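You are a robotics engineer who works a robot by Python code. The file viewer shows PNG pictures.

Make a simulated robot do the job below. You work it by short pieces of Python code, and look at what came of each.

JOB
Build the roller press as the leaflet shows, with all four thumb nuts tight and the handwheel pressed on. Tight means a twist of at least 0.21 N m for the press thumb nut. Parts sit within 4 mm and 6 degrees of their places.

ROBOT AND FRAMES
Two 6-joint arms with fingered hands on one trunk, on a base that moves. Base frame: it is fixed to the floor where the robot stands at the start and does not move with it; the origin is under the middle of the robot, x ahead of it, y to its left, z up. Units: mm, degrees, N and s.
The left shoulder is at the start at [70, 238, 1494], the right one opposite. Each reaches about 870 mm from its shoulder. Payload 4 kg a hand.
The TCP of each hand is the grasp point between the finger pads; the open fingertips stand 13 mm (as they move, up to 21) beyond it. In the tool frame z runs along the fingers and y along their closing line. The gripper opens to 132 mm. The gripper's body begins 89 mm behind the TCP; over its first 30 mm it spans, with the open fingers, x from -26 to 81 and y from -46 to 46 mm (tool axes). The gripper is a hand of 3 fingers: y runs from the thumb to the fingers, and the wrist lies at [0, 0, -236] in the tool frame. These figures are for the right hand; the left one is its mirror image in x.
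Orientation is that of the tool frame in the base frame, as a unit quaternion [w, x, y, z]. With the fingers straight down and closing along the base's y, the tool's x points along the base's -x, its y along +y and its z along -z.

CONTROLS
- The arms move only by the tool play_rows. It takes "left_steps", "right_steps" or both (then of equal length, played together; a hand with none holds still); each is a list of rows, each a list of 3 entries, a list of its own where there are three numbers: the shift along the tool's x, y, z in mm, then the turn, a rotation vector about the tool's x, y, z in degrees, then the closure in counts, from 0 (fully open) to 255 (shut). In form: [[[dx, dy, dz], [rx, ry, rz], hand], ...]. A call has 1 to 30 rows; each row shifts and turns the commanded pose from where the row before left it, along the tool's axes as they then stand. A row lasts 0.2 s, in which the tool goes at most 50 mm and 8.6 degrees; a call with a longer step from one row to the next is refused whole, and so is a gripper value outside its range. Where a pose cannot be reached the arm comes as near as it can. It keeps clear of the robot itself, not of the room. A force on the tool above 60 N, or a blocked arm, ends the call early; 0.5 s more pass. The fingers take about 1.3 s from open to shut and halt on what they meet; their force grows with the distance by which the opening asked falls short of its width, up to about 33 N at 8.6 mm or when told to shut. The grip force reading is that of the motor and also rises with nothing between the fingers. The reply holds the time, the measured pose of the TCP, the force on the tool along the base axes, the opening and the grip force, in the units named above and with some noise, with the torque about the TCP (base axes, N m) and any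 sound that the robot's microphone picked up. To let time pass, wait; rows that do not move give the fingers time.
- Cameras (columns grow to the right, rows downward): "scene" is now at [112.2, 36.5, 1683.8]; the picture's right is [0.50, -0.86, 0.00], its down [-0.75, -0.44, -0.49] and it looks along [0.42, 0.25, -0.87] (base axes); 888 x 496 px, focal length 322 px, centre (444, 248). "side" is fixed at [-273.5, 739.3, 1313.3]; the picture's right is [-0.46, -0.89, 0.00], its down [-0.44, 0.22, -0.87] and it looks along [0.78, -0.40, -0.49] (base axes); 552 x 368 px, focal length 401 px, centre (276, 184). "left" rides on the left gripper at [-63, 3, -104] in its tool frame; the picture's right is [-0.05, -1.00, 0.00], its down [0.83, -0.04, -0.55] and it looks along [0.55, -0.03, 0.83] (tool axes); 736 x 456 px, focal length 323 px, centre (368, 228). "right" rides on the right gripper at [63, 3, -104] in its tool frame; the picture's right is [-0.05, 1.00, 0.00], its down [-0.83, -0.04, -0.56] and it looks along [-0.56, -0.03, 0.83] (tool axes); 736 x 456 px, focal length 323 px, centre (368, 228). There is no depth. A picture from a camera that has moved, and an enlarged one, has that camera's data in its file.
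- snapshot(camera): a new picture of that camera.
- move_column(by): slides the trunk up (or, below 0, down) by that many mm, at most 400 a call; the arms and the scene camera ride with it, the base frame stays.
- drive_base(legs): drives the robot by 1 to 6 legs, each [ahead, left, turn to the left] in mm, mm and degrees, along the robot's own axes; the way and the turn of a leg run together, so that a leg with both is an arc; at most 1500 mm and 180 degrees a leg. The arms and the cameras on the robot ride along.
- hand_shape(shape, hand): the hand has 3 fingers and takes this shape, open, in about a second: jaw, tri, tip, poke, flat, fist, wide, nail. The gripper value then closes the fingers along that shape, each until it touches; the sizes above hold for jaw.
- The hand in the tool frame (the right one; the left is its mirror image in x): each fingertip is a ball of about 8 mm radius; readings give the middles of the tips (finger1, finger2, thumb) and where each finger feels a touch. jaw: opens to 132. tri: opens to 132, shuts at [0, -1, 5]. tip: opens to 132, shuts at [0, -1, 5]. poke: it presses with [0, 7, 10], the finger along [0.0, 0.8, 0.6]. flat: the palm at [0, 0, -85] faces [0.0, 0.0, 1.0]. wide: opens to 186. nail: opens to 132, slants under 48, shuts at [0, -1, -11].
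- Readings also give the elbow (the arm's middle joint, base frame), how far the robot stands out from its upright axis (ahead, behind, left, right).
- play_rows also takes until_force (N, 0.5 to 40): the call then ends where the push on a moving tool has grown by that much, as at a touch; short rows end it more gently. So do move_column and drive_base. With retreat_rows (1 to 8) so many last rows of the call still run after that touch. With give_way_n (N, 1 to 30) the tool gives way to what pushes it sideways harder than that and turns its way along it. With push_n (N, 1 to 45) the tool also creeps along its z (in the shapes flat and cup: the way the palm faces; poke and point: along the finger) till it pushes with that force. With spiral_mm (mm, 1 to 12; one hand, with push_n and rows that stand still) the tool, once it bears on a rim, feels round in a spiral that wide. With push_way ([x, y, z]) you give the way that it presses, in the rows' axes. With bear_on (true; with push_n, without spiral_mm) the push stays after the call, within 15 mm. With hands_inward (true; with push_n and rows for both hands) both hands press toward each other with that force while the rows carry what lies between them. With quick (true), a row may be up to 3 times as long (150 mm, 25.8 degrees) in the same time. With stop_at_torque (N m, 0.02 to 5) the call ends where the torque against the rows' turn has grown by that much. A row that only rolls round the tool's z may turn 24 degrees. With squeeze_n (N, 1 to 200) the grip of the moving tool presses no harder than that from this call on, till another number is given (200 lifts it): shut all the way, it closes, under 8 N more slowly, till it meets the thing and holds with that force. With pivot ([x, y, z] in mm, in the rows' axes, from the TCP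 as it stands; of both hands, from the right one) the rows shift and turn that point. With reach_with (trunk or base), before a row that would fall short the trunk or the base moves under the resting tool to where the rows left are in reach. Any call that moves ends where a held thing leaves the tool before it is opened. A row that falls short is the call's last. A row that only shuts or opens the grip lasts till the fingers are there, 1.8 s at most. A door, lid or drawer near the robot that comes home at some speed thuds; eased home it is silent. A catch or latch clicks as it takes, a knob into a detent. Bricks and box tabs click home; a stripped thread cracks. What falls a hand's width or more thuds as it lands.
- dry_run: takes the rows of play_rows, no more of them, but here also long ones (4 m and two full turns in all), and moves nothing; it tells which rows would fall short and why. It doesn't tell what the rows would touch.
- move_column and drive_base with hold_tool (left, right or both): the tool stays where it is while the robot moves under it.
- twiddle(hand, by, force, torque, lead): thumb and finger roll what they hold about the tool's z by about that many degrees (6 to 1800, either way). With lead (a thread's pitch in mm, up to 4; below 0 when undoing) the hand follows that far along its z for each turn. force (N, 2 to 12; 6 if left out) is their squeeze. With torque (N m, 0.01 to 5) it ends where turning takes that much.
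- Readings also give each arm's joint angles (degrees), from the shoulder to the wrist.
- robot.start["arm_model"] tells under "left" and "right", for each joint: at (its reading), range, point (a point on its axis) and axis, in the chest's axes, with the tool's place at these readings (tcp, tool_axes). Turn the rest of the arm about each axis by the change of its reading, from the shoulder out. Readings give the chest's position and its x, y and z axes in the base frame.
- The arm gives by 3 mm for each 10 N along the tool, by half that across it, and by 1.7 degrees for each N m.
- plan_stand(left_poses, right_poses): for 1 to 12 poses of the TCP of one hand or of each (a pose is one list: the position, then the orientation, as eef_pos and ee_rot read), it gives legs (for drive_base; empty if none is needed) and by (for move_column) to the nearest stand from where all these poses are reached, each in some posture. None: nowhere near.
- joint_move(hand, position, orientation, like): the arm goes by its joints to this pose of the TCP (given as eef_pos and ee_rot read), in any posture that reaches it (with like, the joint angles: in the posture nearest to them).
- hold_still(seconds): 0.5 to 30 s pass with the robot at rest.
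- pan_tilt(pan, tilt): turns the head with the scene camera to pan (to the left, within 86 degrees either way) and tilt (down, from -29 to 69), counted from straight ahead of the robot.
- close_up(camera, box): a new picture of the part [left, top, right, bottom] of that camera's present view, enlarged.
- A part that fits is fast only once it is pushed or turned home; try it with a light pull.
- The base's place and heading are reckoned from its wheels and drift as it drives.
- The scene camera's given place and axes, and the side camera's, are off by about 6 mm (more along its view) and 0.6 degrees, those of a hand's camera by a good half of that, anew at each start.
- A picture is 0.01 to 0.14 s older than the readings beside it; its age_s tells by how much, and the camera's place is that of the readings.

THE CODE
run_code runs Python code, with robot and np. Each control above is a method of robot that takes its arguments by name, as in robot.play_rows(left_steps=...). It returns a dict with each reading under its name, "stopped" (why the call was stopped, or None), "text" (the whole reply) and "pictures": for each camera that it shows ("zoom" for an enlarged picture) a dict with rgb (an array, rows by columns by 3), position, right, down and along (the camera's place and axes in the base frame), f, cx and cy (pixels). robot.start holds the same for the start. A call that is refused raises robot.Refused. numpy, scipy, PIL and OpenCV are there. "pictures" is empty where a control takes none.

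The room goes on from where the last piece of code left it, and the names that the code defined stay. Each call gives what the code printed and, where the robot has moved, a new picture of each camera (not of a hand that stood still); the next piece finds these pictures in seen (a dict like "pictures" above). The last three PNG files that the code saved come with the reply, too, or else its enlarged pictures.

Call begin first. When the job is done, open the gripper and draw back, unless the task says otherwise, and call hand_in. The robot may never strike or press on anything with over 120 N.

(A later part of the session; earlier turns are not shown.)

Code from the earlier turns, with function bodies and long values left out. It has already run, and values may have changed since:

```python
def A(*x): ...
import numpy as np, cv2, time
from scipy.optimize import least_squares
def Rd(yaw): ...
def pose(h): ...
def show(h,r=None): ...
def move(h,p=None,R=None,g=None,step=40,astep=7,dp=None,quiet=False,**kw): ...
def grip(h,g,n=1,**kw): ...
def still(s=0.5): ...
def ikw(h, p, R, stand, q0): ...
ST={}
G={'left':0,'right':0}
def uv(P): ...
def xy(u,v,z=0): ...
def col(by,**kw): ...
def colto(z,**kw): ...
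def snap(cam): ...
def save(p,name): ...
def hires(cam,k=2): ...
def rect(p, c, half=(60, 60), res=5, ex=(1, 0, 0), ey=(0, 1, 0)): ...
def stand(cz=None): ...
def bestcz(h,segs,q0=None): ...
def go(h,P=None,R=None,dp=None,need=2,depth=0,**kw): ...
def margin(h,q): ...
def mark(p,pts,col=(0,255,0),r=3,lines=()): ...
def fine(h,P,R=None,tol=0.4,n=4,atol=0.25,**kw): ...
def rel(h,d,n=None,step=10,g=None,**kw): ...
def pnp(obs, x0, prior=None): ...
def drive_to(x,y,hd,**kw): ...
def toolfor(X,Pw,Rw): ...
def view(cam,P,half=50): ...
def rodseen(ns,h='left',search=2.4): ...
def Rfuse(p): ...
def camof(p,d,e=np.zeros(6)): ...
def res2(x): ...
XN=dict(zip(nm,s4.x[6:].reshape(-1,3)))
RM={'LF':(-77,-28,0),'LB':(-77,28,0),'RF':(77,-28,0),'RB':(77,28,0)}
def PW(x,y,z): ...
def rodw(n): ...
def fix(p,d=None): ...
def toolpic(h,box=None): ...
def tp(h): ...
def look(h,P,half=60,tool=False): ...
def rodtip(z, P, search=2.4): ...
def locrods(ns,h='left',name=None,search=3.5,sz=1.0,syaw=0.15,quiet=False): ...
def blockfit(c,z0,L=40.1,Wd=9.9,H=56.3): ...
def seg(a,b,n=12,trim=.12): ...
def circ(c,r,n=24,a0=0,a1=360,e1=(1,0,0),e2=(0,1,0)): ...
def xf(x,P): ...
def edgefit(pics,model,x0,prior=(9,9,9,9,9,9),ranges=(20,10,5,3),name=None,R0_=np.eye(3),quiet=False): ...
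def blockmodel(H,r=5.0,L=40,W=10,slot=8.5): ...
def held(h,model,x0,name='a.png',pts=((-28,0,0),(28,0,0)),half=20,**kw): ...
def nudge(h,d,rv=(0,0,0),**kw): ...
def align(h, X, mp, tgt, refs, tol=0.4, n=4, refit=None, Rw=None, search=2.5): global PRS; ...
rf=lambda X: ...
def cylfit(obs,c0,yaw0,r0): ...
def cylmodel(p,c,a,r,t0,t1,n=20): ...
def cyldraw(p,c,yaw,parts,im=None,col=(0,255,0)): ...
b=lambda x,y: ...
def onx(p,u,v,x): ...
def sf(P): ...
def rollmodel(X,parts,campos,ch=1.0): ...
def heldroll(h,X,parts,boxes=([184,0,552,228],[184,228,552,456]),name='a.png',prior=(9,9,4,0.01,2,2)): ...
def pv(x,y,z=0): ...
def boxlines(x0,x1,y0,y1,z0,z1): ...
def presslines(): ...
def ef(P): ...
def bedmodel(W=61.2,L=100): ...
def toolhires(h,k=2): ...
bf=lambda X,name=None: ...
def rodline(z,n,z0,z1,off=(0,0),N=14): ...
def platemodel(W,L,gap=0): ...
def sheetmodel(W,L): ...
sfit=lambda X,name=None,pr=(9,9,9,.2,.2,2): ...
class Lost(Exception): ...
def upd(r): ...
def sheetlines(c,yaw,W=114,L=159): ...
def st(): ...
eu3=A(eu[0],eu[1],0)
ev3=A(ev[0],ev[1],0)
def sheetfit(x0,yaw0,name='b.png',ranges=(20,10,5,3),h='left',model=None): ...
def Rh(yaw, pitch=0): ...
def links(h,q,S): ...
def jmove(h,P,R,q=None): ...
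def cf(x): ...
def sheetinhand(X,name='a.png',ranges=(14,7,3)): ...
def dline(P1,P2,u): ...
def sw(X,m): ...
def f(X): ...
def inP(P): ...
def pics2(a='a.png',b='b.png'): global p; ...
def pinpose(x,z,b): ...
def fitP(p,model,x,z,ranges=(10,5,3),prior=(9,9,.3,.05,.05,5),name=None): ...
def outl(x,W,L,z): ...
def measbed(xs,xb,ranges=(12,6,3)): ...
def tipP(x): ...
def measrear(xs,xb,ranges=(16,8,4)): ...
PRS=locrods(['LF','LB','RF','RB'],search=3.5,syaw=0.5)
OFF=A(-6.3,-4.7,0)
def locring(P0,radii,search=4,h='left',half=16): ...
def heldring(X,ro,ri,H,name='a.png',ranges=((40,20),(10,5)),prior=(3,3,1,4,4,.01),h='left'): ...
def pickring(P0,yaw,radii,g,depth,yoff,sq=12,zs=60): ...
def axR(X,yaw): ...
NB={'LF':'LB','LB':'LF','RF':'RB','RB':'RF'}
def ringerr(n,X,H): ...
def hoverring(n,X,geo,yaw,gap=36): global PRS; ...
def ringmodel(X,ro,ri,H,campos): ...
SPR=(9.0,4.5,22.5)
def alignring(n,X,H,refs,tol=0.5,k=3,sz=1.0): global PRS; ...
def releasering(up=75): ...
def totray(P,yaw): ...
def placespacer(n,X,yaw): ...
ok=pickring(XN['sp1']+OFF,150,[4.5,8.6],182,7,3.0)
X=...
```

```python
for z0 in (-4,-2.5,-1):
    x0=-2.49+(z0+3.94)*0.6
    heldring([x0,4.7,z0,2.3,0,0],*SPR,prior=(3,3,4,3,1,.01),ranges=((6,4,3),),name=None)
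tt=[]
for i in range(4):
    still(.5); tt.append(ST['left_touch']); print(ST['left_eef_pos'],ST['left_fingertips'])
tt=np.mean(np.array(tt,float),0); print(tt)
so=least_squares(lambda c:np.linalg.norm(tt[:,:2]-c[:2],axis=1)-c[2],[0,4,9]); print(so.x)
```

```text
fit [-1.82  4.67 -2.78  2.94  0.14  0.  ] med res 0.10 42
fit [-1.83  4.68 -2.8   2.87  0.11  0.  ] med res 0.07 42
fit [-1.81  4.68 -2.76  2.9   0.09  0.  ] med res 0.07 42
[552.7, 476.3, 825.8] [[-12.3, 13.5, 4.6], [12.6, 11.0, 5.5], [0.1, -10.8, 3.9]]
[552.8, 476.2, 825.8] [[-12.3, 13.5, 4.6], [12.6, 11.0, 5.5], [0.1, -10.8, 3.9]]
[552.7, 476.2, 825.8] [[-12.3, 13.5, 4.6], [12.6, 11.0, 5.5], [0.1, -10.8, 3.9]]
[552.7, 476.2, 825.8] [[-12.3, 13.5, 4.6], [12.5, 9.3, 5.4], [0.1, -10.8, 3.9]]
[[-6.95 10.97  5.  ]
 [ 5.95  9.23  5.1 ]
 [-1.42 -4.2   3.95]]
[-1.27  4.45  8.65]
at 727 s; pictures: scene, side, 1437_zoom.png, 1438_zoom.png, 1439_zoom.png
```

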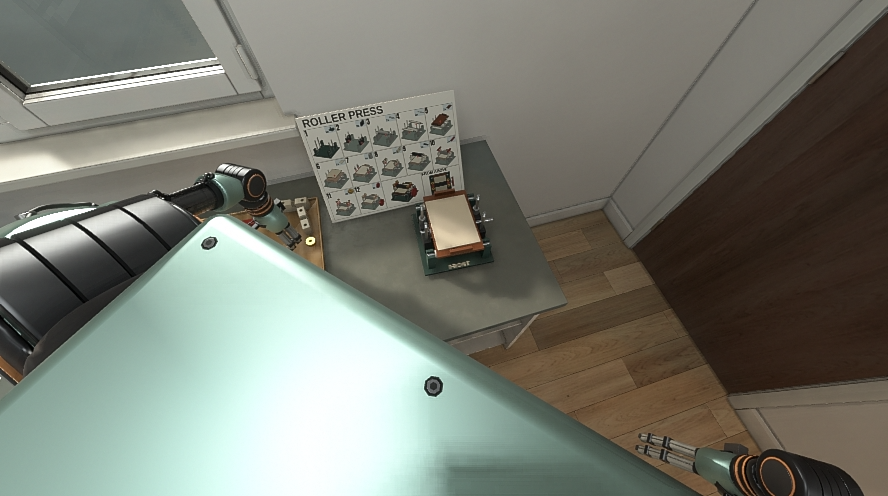

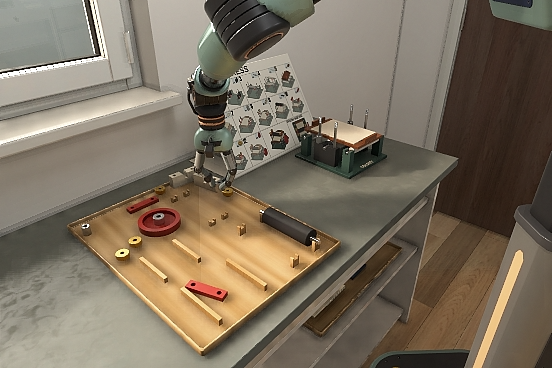

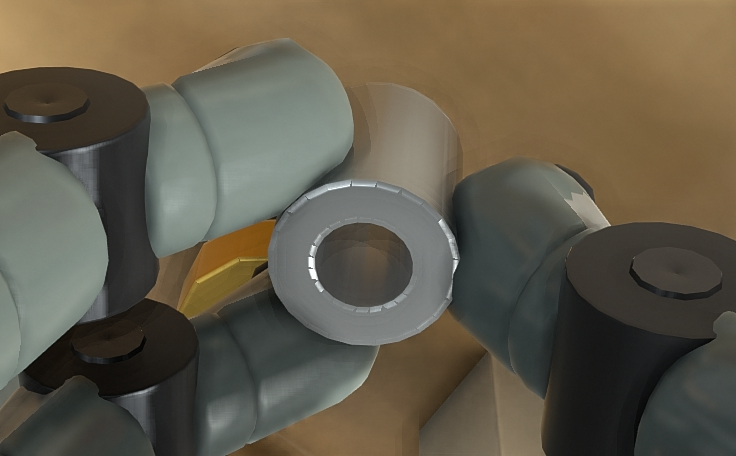

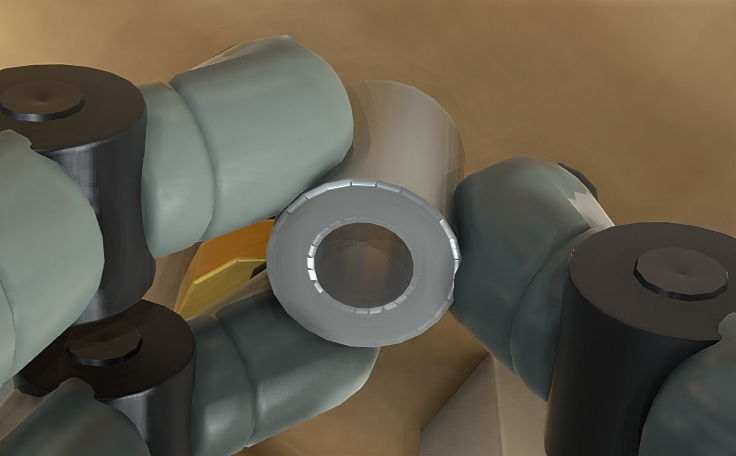

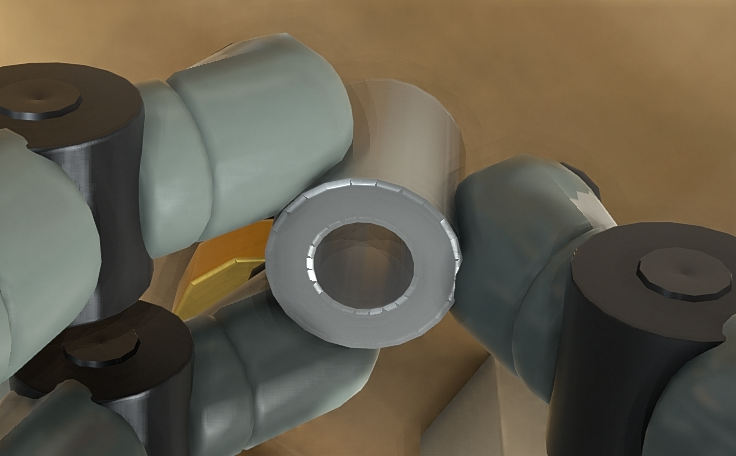

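```python
X=A(-1.65,4.65,-2.5,2.8,0.1,0)
X,ok=placespacer('RF',X,PRS[3]+360); print(ok)
if ok: releasering(); save(look('left',PW(77,-28,850),50),'c.png')
```

```text
trunk -> 1490 margin 2.9
left t 739.2 p [633.9 -45.6 963.6] yaw 18.0 z [-0.01  0.05 -1.  ] F [0.7, -0.5, -0.7] T [0.0, -0.04, 0.01] w 6.7 gf 12.1 stop None
fit [-1.82  4.1  -2.49  1.65 -0.21 -0.  ] med res 0.49 42
press [637.58  39.9  908.32  17.82] shift [ 0.84 -0.23  0.18  0.06] res [-0.2 -0.1  0.2  0.   0.2  0.4]
  t 739.2 w 6.7 gf 12.1 z 963.6 F [0.7, -0.5, -0.7] tips [[-12.2, 12.8, 4.8], [12.1, 9.3, 4.9], [0.1, -10.8, 3.9]] touch [[-6.8, 9.7, 5.0], [6.1, 7.8, 4.6], [-1.1, -4.8, 3.7]]
  err [  0.08  -1.23 -35.44] axis [ 0.    0.02 -1.  ]
  err [  0.12   0.1  -34.95] axis [ 0.    0.03 -1.  ]
fit [-1.86  4.2  -2.48  1.81 -0.27 -0.  ] med res 0.47 42
  err [-0.24  0.15 -4.64] axis [ 0.    0.02 -1.  ]
  t 744.5 w 6.7 gf 12.2 z 911.3 F [-0.5, -0.4, 0.4] tips [[-12.2, 12.8, 4.8], [12.1, 9.3, 4.9], [0.1, -10.8, 3.9]] touch [[-6.7, 10.1, 4.9], [6.4, 7.7, 5.1], [-0.9, -5.1, 3.5]]
  t 747.6 w 6.8 gf 11.5 z 867.8 F [0.2, 0.2, -0.1] tips [[-12.2, 12.8, 4.8], [12.1, 9.3, 4.9], [0.1, -10.8, 3.9]] touch [[-7.2, 10.1, 4.7], [6.0, 8.3, 5.5], [-1.1, -5.0, 4.2]]
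True
left t 749.4 p [634.  -46.4 869.7] yaw 18.0 z [-0.01  0.05 -1.  ] F [0.0, 0.7, 0.0] T [-0.01, 0.01, -0.03] w 31.3 gf 0.1 stop None
left t 754.6 p [633.8 -46.9 943.6] yaw 18.0 z [-0.01  0.05 -1.  ] F [0.0, 0.1, 0.0] T [0.02, 0.0, -0.01] w 31.4 gf 0.1 stop None
at 755 s; pictures: scene, right, left, side, a.png, d.png, c.png
```

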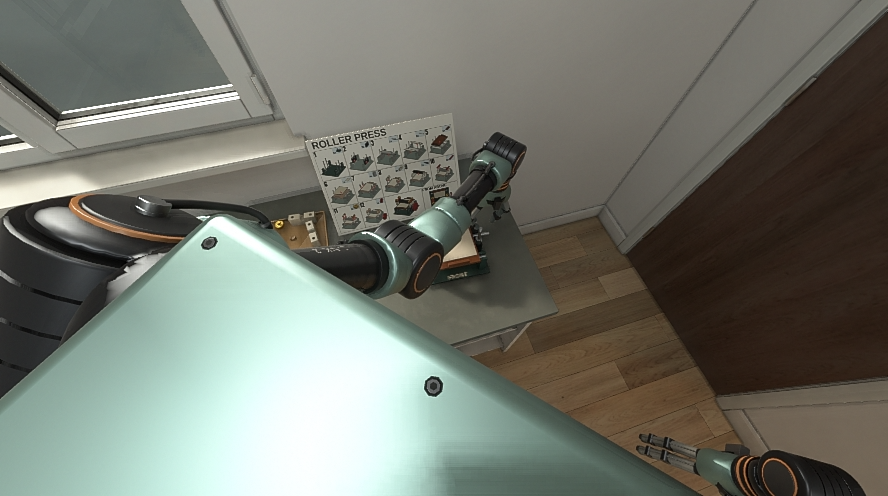

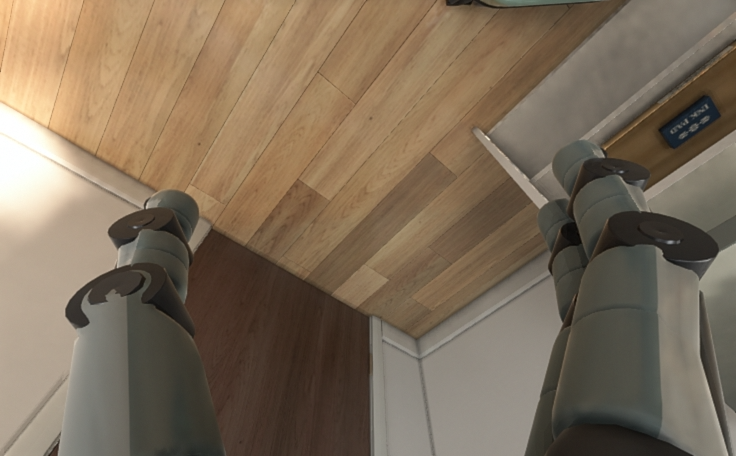

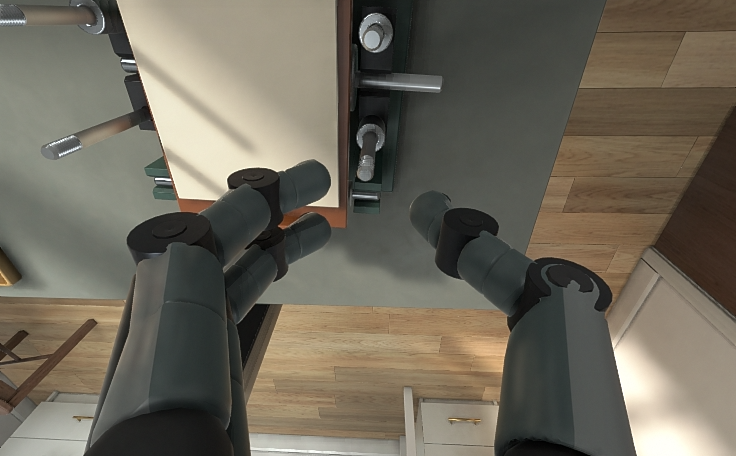

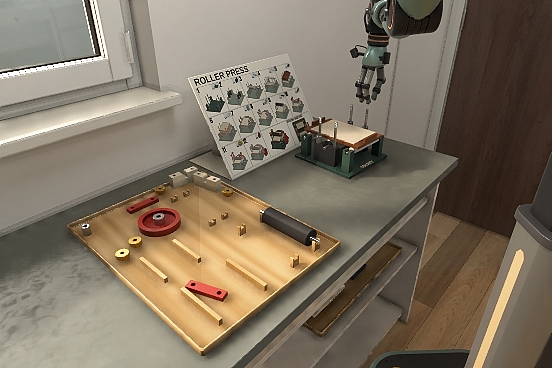

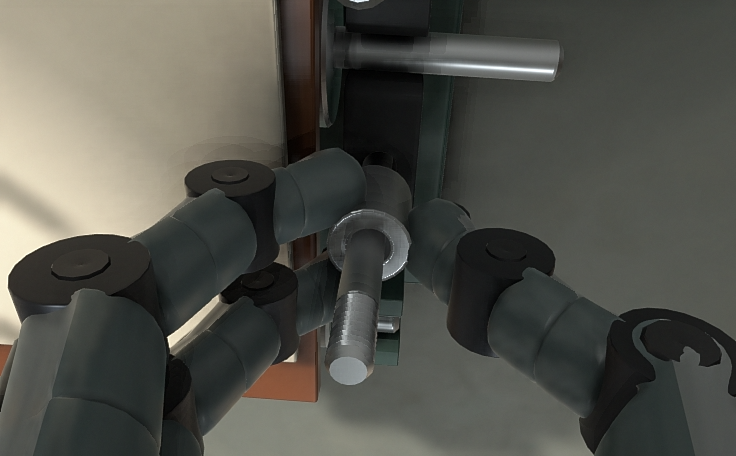

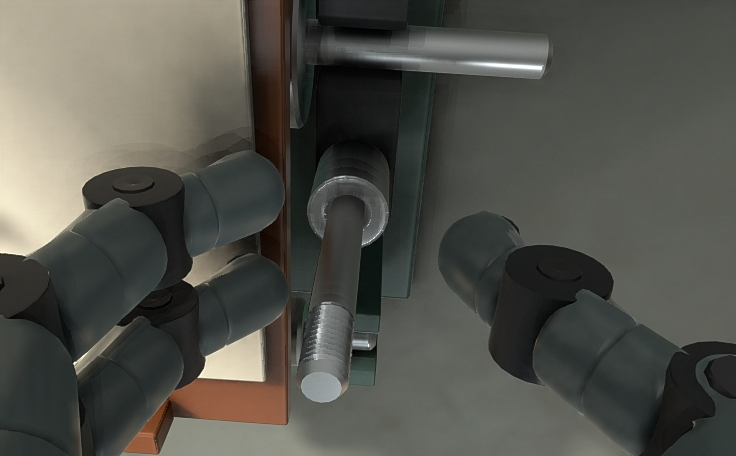

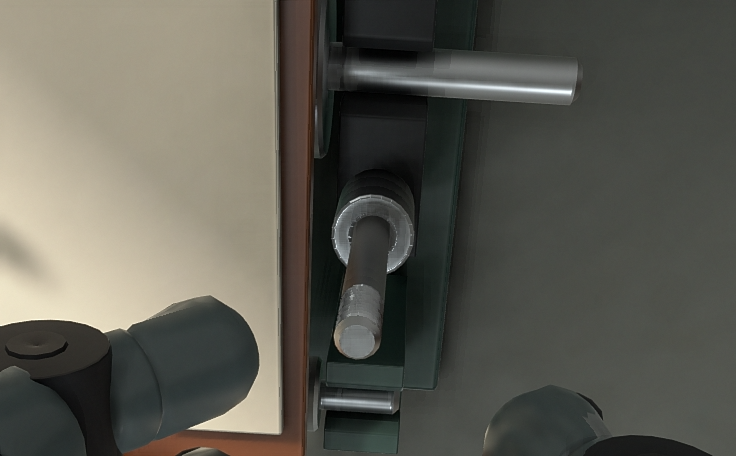

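```python
go('left',PW(-100,-20,960),Rd(288),quiet=True)
go('left',PW(-190,-10,960),Rd(198),quiet=True)
drive_to(-105,385,-25)
go('left',XN['sp4']+OFF+A(-25,-25,100),Rd(198))
p=fix(hires('left',2))
P,im=locring(XN['sp4']+OFF,[4.5,8.6],8); print(P,P-XN['sp4']); save(im,'a.png')
save(rect(p,P-40*ev3,(130,90),4,ex=-ev3,ey=eu3),'b.png')
```

```text
base [-108.1, 394.0, -25.3] None
left t 766.0 p [542.8 759.1 887.2] yaw -161.9 z [ 0. -0. -1.] F [-0.4, 0.6, 0.8] T [-0.02, -0.03, -0.03] w 31.4 gf 0.1 stop None
[565.67 791.14 788.61] [-8.87  1.33  0.  ]
at 766 s; pictures: scene, right, left, side, a.png, b.png
```

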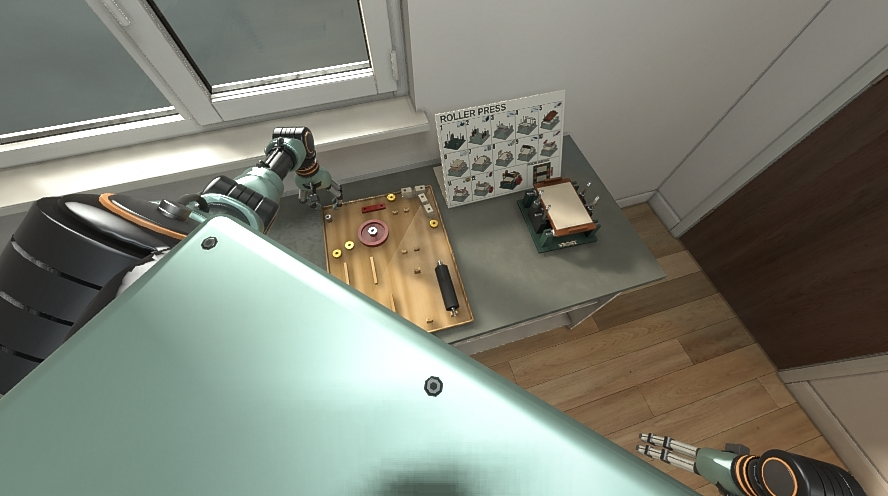

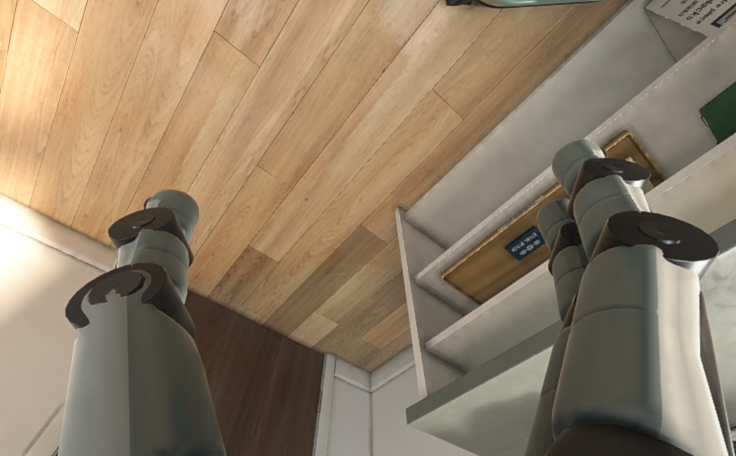

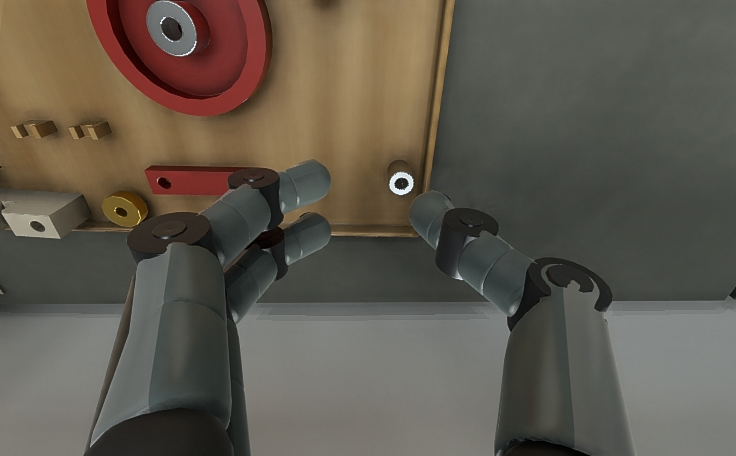

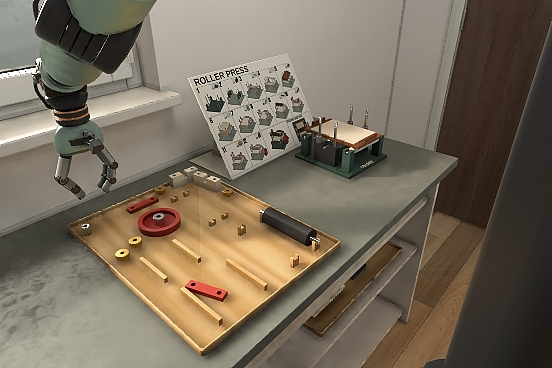

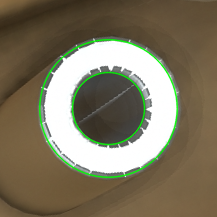

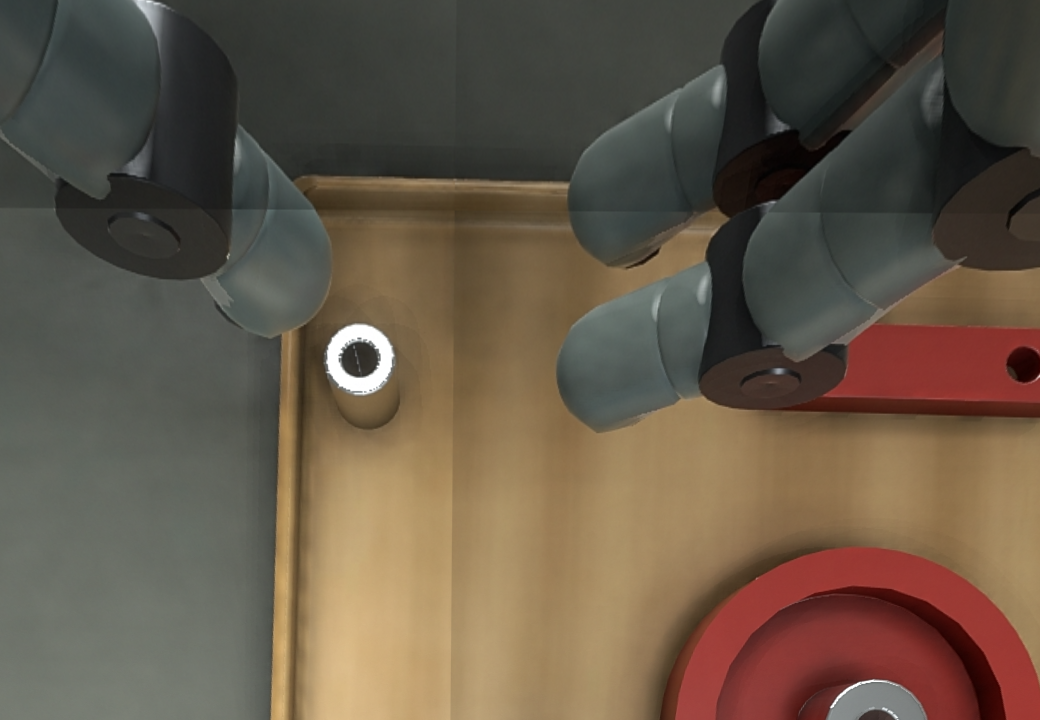

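```python
P4=P.copy()
print(bestcz('left',[(P4+A(0,0,60),Rd(122)),(P4+A(0,0,22),Rd(122))]))
ok=pickring(P4,122,[4.5,8.6],184,6.5,3.0)
if ok:
    zt=pose('left')[0][2]-788.6
    move('left',dp=[0,0,40],step=10); st()
    X=heldring([0,4,zt,2,0,0],*SPR,prior=(3,3,.3,3,1,.01),ranges=((30,15),(8,5)),name='b.png')
    X=heldring(X,*SPR,prior=(3,3,4,3,1,.01),ranges=((6,4,3),),name='b.png')
```

```text
(15, np.float64(-158.0999999999999), np.int64(1310))
  trunk -> 1340 margin 15
left t 771.1 p [565.3 791.7 847.9] yaw 121.7 z [ 0.    0.01 -1.  ] F [-0.1, 0.4, 0.1] T [0.0, -0.01, 0.05] w 36.9 gf 0.0 stop None
ring [566.59 791.71 788.61] [0.92 0.58 0.  ]
left t 772.0 p [567.  794.3 810.3] yaw 122.4 z [-0. -0. -1.] F [0.1, -0.5, -0.8] T [0.0, 0.0, -0.01] w 36.9 gf 0.0 stop None
left fine 2 at [569.8 793.8 810.1] err [ 0.67  0.5  -0.51] aerr 0.44 F [0.8, 0.3, 0.7]
err [-0.94 -0.72  0.  ]
  t 778.3 w 9.1 gf 8.8 z 786.1 F [-0.1, 0.6, 0.4] tips [[-12.0, 12.7, 4.7], [11.9, 14.2, 5.3], [-0.2, -10.7, 4.0]] touch [[-6.6, 9.3, 4.6], [7.1, 10.9, 4.6], [-0.1, -5.0, 4.8]]
left t 779.5 p [568.4 795.2 824.5] yaw 121.8 z [-0.    0.01 -1.  ] F [-0.1, 0.8, -0.1] T [-0.01, -0.01, -0.02] w 9.1 gf 8.0 stop None
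  t 779.5 w 9.1 gf 8.0 z 824.5 F [-0.1, 0.8, -0.1] tips [[-12.0, 12.7, 4.7], [11.9, 14.2, 5.3], [-0.2, -10.7, 4.0]] touch [[-6.9, 8.7, 5.0], [5.6, 11.3, 5.2], [0.6, -3.4, 3.9]]
fit [ 0.67  4.53 -3.11  2.6   0.51  0.  ] med res 0.39 42
fit [ 0.36  4.52 -3.61  2.48  0.68  0.  ] med res 0.08 42
at 780 s; pictures: scene, right, left, side, c.png, b.png
```

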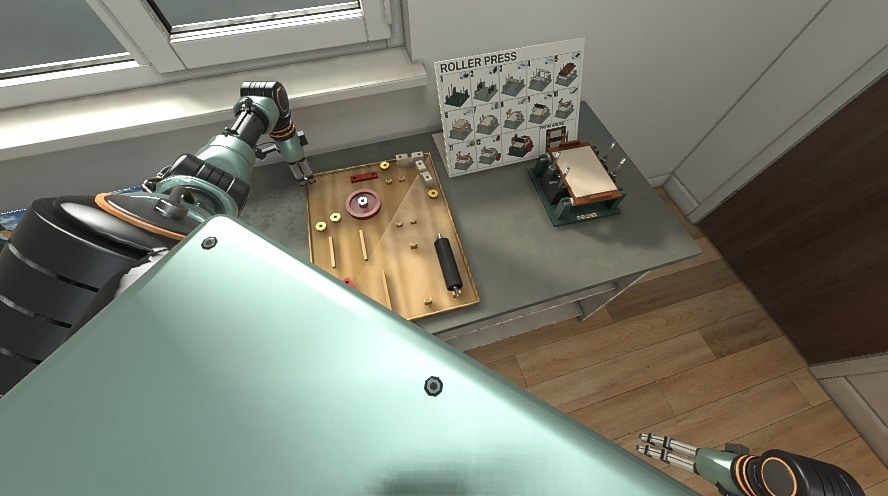

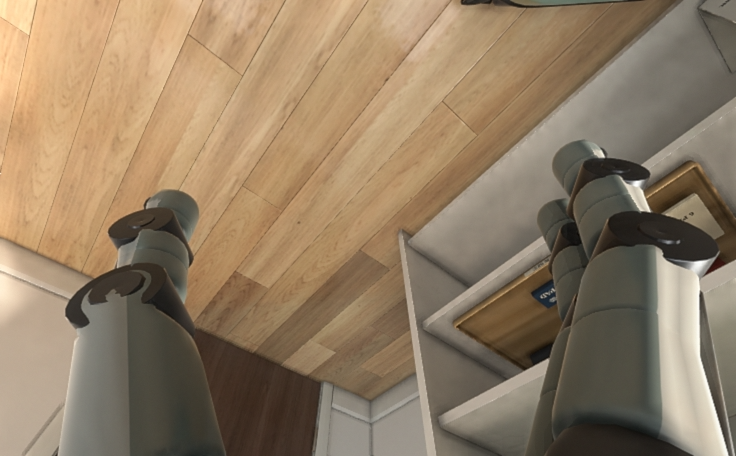

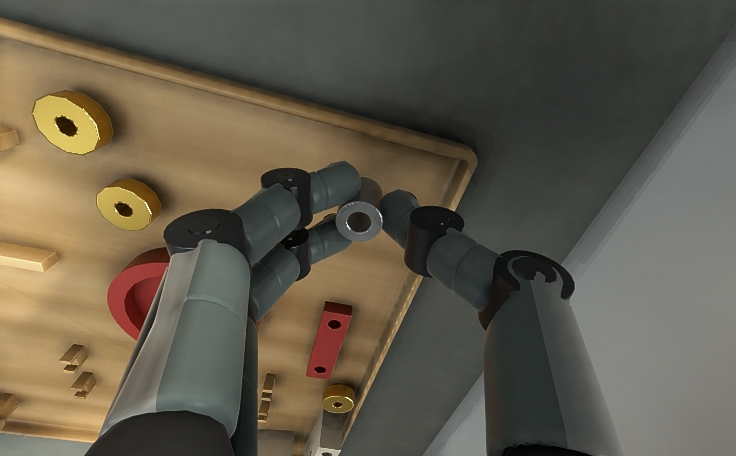

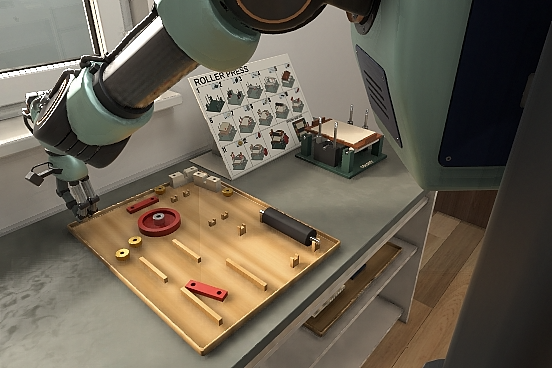

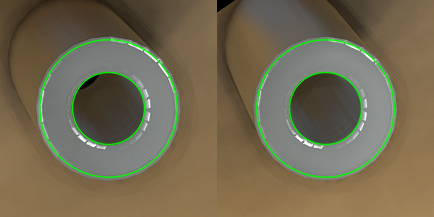

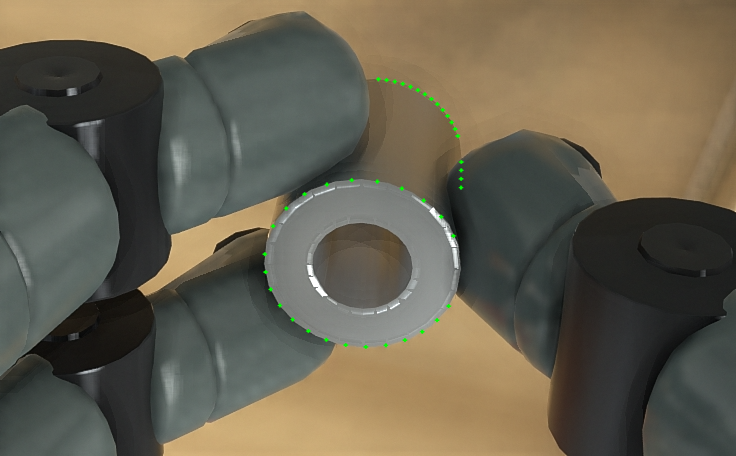

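```python
go('left',dp=[0,0,15],quiet=True)
colto(1490)
t,R=pose('left'); go('left',xy(600,uv(t)[1]-60,965),Rd(198)); st()
def tostandB(): drive_to(33,38,-25)
tostandB(); st(); print(uv(pose('left')[0]))
go('left',PW(-150,-28,968),Rd(288),quiet=True)
Rt=axR(X,PRS[3]+360); go('left',rodw('LF')+A(0,0,40)-Rt@xf(X,A(0,0,22.5)),Rt)
PRS=locrods(['LF','LB'],search=8,name='c.png',syaw=.3)
save(mark(fix(snap('left')),[rodw(n) for n in RM]),'a.png')
```

```text
left t 785.6 p [388.5 657.1 965.7] yaw -162.1 z [ 0.01 -0.   -1.  ] F [0.3, 0.3, -0.3] T [0.03, 0.0, 0.01] w 9.5 gf 8.5 stop None
  t 785.6 w 9.5 gf 8.5 z 965.7 F [0.3, 0.3, -0.3] tips [[-12.0, 12.7, 4.7], [12.2, 12.8, 3.6], [-0.2, -10.7, 4.0]] touch [[-6.9, 8.0, 4.9], [7.4, 9.4, 4.1], [1.3, -4.7, 3.5]]
base [35.1, 35.7, -25.7] None
  t 788.5 w 9.5 gf 8.4 z 966.4 F [1.1, 0.0, -0.3] tips [[-12.0, 12.7, 4.7], [12.2, 12.8, 3.6], [-0.2, -10.7, 4.0]] touch [[-7.1, 8.2, 5.4], [6.4, 9.7, 4.5], [1.4, -5.0, 4.4]]
[603.59  83.02 966.4 ]
left t 795.2 p [591.1  99.7 967. ] yaw 17.9 z [-0.    0.04 -1.  ] F [-0.3, 0.2, 0.2] T [-0.01, 0.01, 0.0] w 9.5 gf 8.6 stop None
press [639.03  40.38 908.46  17.72] shift [ 1.33 -0.35 -0.   -0.13] res [ 0.1  0.  -0.1 -0.  -0.  -0.4]
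at 795 s; pictures: scene, right, left, side, c.png, a.png
```

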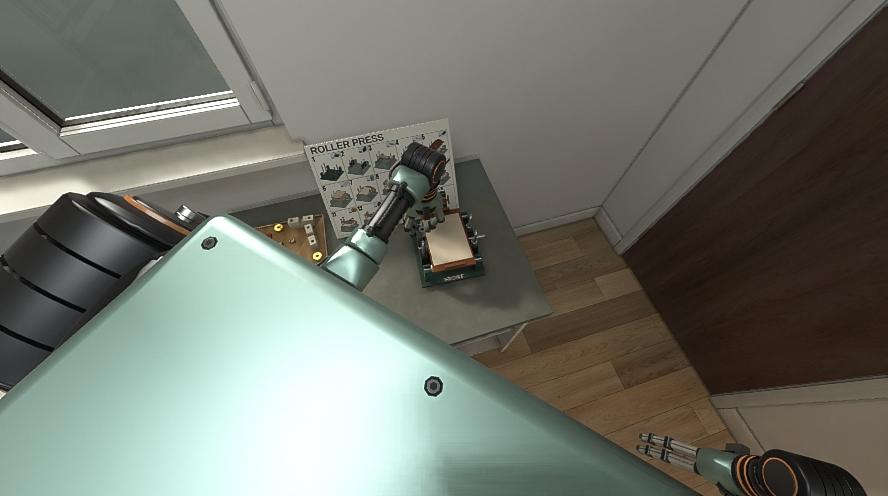

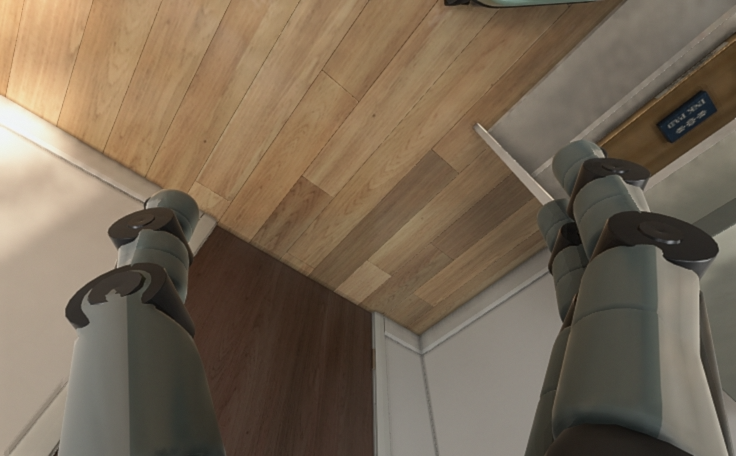

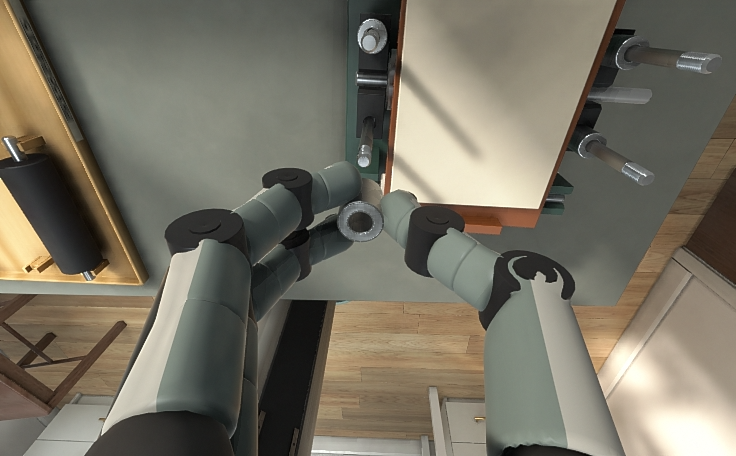

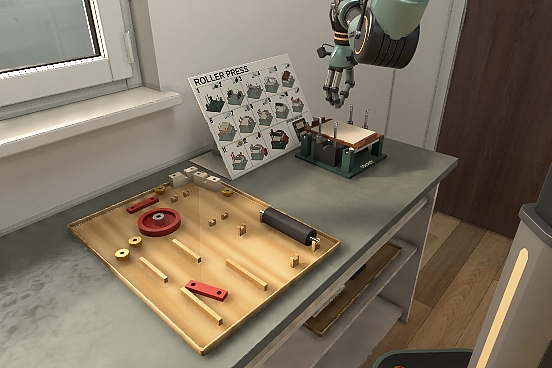

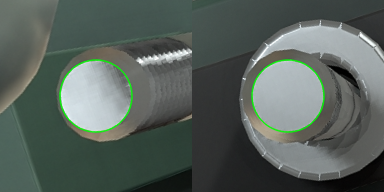

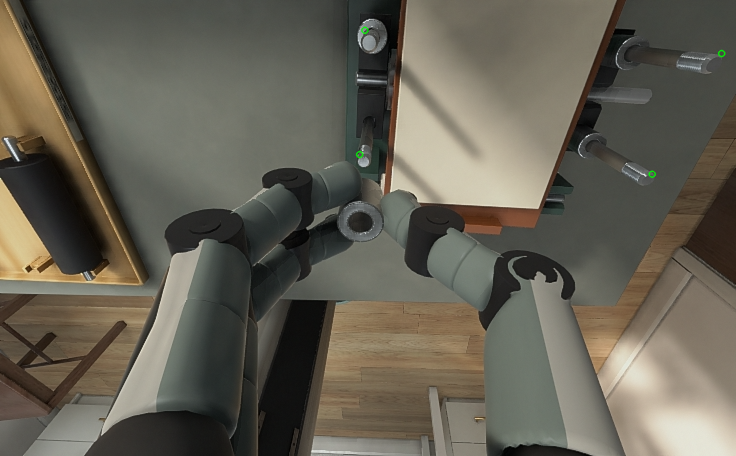

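```python
def csnap(h='left'):
    z=dict(snap(h)); z['cam']=h; return fix(z)
X=heldring(X,*SPR,prior=(3,3,1,3,1,.01),ranges=((10,6,4),),name='b.png')
X,ok=placespacer('LF',X,PRS[3]+360); print(ok)
if ok: releasering(); save(look('left',PW(-77,-28,850),50),'c.png')
```

```text
fit [ 0.97  4.22 -2.59  1.53  1.02  0.  ] med res 0.95 42
left t 796.3 p [590.6 100.3 960.3] yaw 17.9 z [ 0.02  0.03 -1.  ] F [0.0, -0.1, -0.4] T [-0.03, 0.02, 0.02] w 9.5 gf 8.7 stop None
fit [ 0.98  4.15 -2.6   1.7   1.09  0.  ] med res 0.98 42
press [637.64  40.54 907.48  17.69] shift [-1.39  0.16 -0.98 -0.03] res [ 0.1  0.3 -0.1 -0.2 -1.  -0.2]
  t 796.3 w 9.5 gf 8.7 z 960.3 F [0.0, -0.1, -0.4] tips [[-12.0, 12.7, 4.7], [12.2, 12.8, 3.6], [-0.2, -10.7, 4.0]] touch [[-7.3, 7.8, 5.5], [6.5, 10.2, 3.8], [1.4, -4.9, 3.7]]
  err [ -0.96   1.65 -33.13] axis [ 0.01 -0.01 -1.  ]
  err [  0.22   0.01 -34.35] axis [ 0.01 -0.01 -1.  ]
fit [ 0.94  4.16 -2.6   1.27  1.06  0.  ] med res 0.87 42
  err [ 0.57 -0.42 -3.75] axis [ 0.01  0.   -1.  ]
  err [ 0.37  0.1  -2.75] axis [ 0.01  0.   -1.  ]
  t 801.8 w 9.5 gf 8.1 z 910.5 F [-0.9, 0.3, 0.2] tips [[-12.0, 12.7, 4.7], [12.2, 12.8, 3.6], [-0.2, -10.7, 4.0]] touch [[-6.4, 8.4, 4.8], [7.1, 10.0, 4.7], [1.0, -5.6, 4.1]]
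  t 804.9 w 9.5 gf 8.4 z 870.7 F [0.4, 0.0, -0.6] tips [[-12.0, 12.7, 4.7], [12.2, 12.8, 3.6], [-0.2, -10.7, 4.0]] touch [[-7.1, 8.1, 5.1], [6.8, 10.1, 4.0], [1.0, -5.3, 4.8]]
True
left t 806.6 p [589.7 101.6 870.5] yaw 17.9 z [ 0.02  0.03 -1.  ] F [0.0, 0.0, 0.1] T [-0.01, -0.02, 0.01] w 30.0 gf 0.0 stop None
left t 812.0 p [589.2 100.9 945.4] yaw 17.9 z [ 0.02  0.03 -1.  ] F [-0.2, 0.8, -0.2] T [0.0, 0.0, -0.01] w 30.0 gf 0.1 stop None
at 812 s; pictures: scene, right, left, side, a.png, d.png, c.png
```

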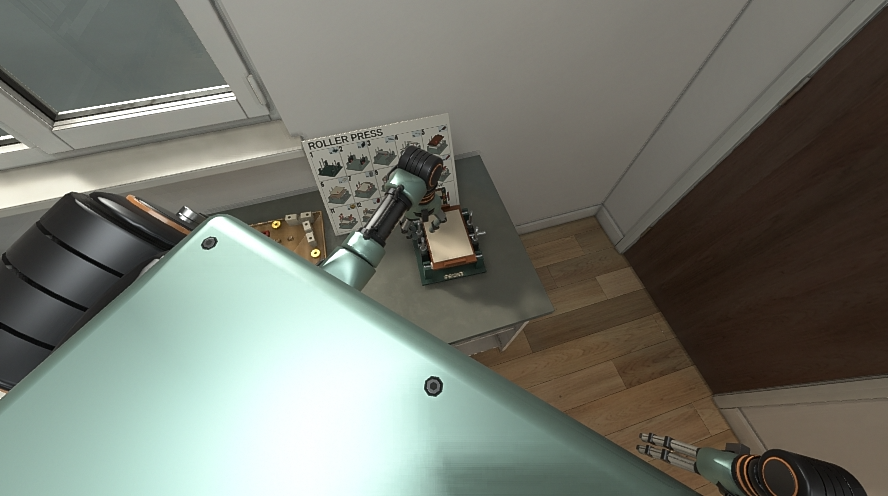

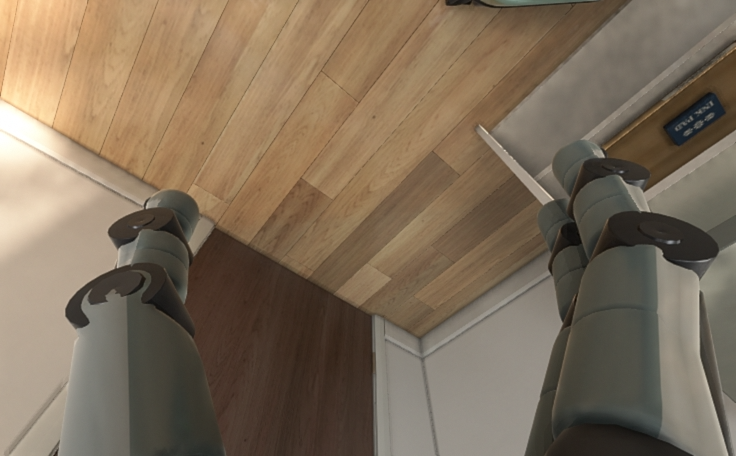

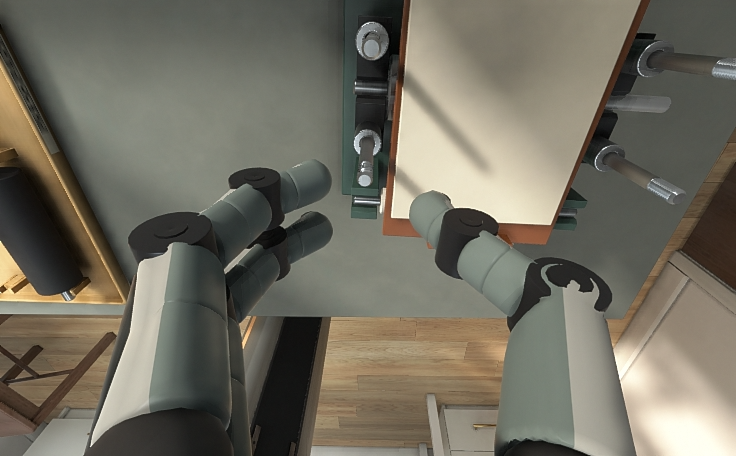

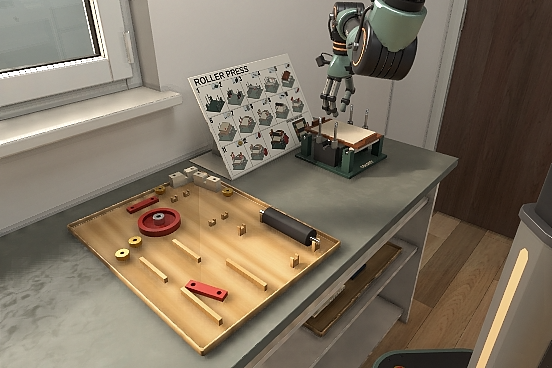

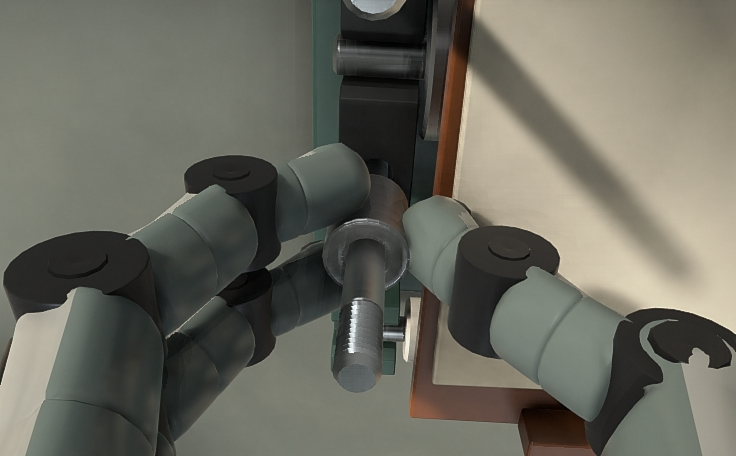

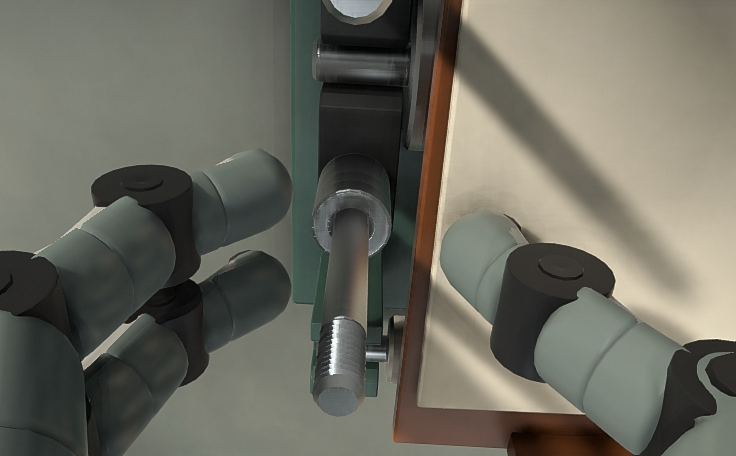

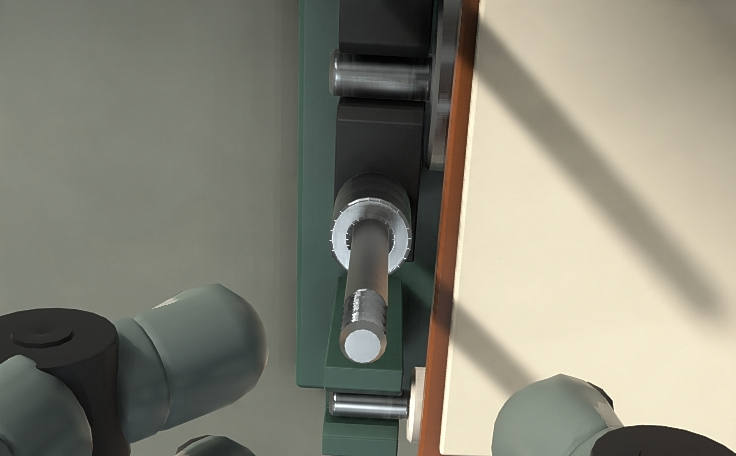

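```python
go('left',PW(-150,-28,960),Rd(288),quiet=True)
go('left',PW(-220,-10,950),Rd(198),quiet=True)
r=upd(robot.hand_shape(shape='jaw',hand='left')); G['left']=0
go('left',[600,480,910],Rd(198))
p=fix(hires('left',2))
UP={}; dr=[]
for n in('up1a','up1b','up2a','up2b'):
    UP[n],im=locring(XN[n]+OFF,[4.7],6); print(n,UP[n],UP[n]-XN[n],uv(UP[n])); dr.append(im)
save(np.hstack(dr),'a.png'); save(rect(p,xy(800,220,800.7),(120,100),4,ex=-ev3,ey=eu3),'b.png')
print(np.linalg.norm(UP['up1a']-UP['up1b']),np.linalg.norm(UP['up2a']-UP['up2b']))
```

```text
left t 821.0 p [603.6 478.3 912.4] yaw -161.6 z [-0.   -0.01 -1.  ] F [0.8, 0.1, -0.2] T [-0.04, 0.0, -0.01] w 131.9 gf 0.0 stop None
up1a [705.84 495.63 800.75] [-6.1  -5.55  0.  ] [837.66 205.38 800.75]
up1b [690.44 549.56 800.75] [-5.78 -5.32  0.  ] [842.9  261.22 800.75]
up2a [620.23 460.75 800.67] [-6.67 -5.05  0.  ] [745.23 203.98 800.67]
up2b [669.05 488.35 800.67] [-6.32 -5.3   0.  ] [800.75 211.96 800.67]
56.08046018349073 56.08547674639775
at 821 s; pictures: scene, left, side, a.png, b.png
```

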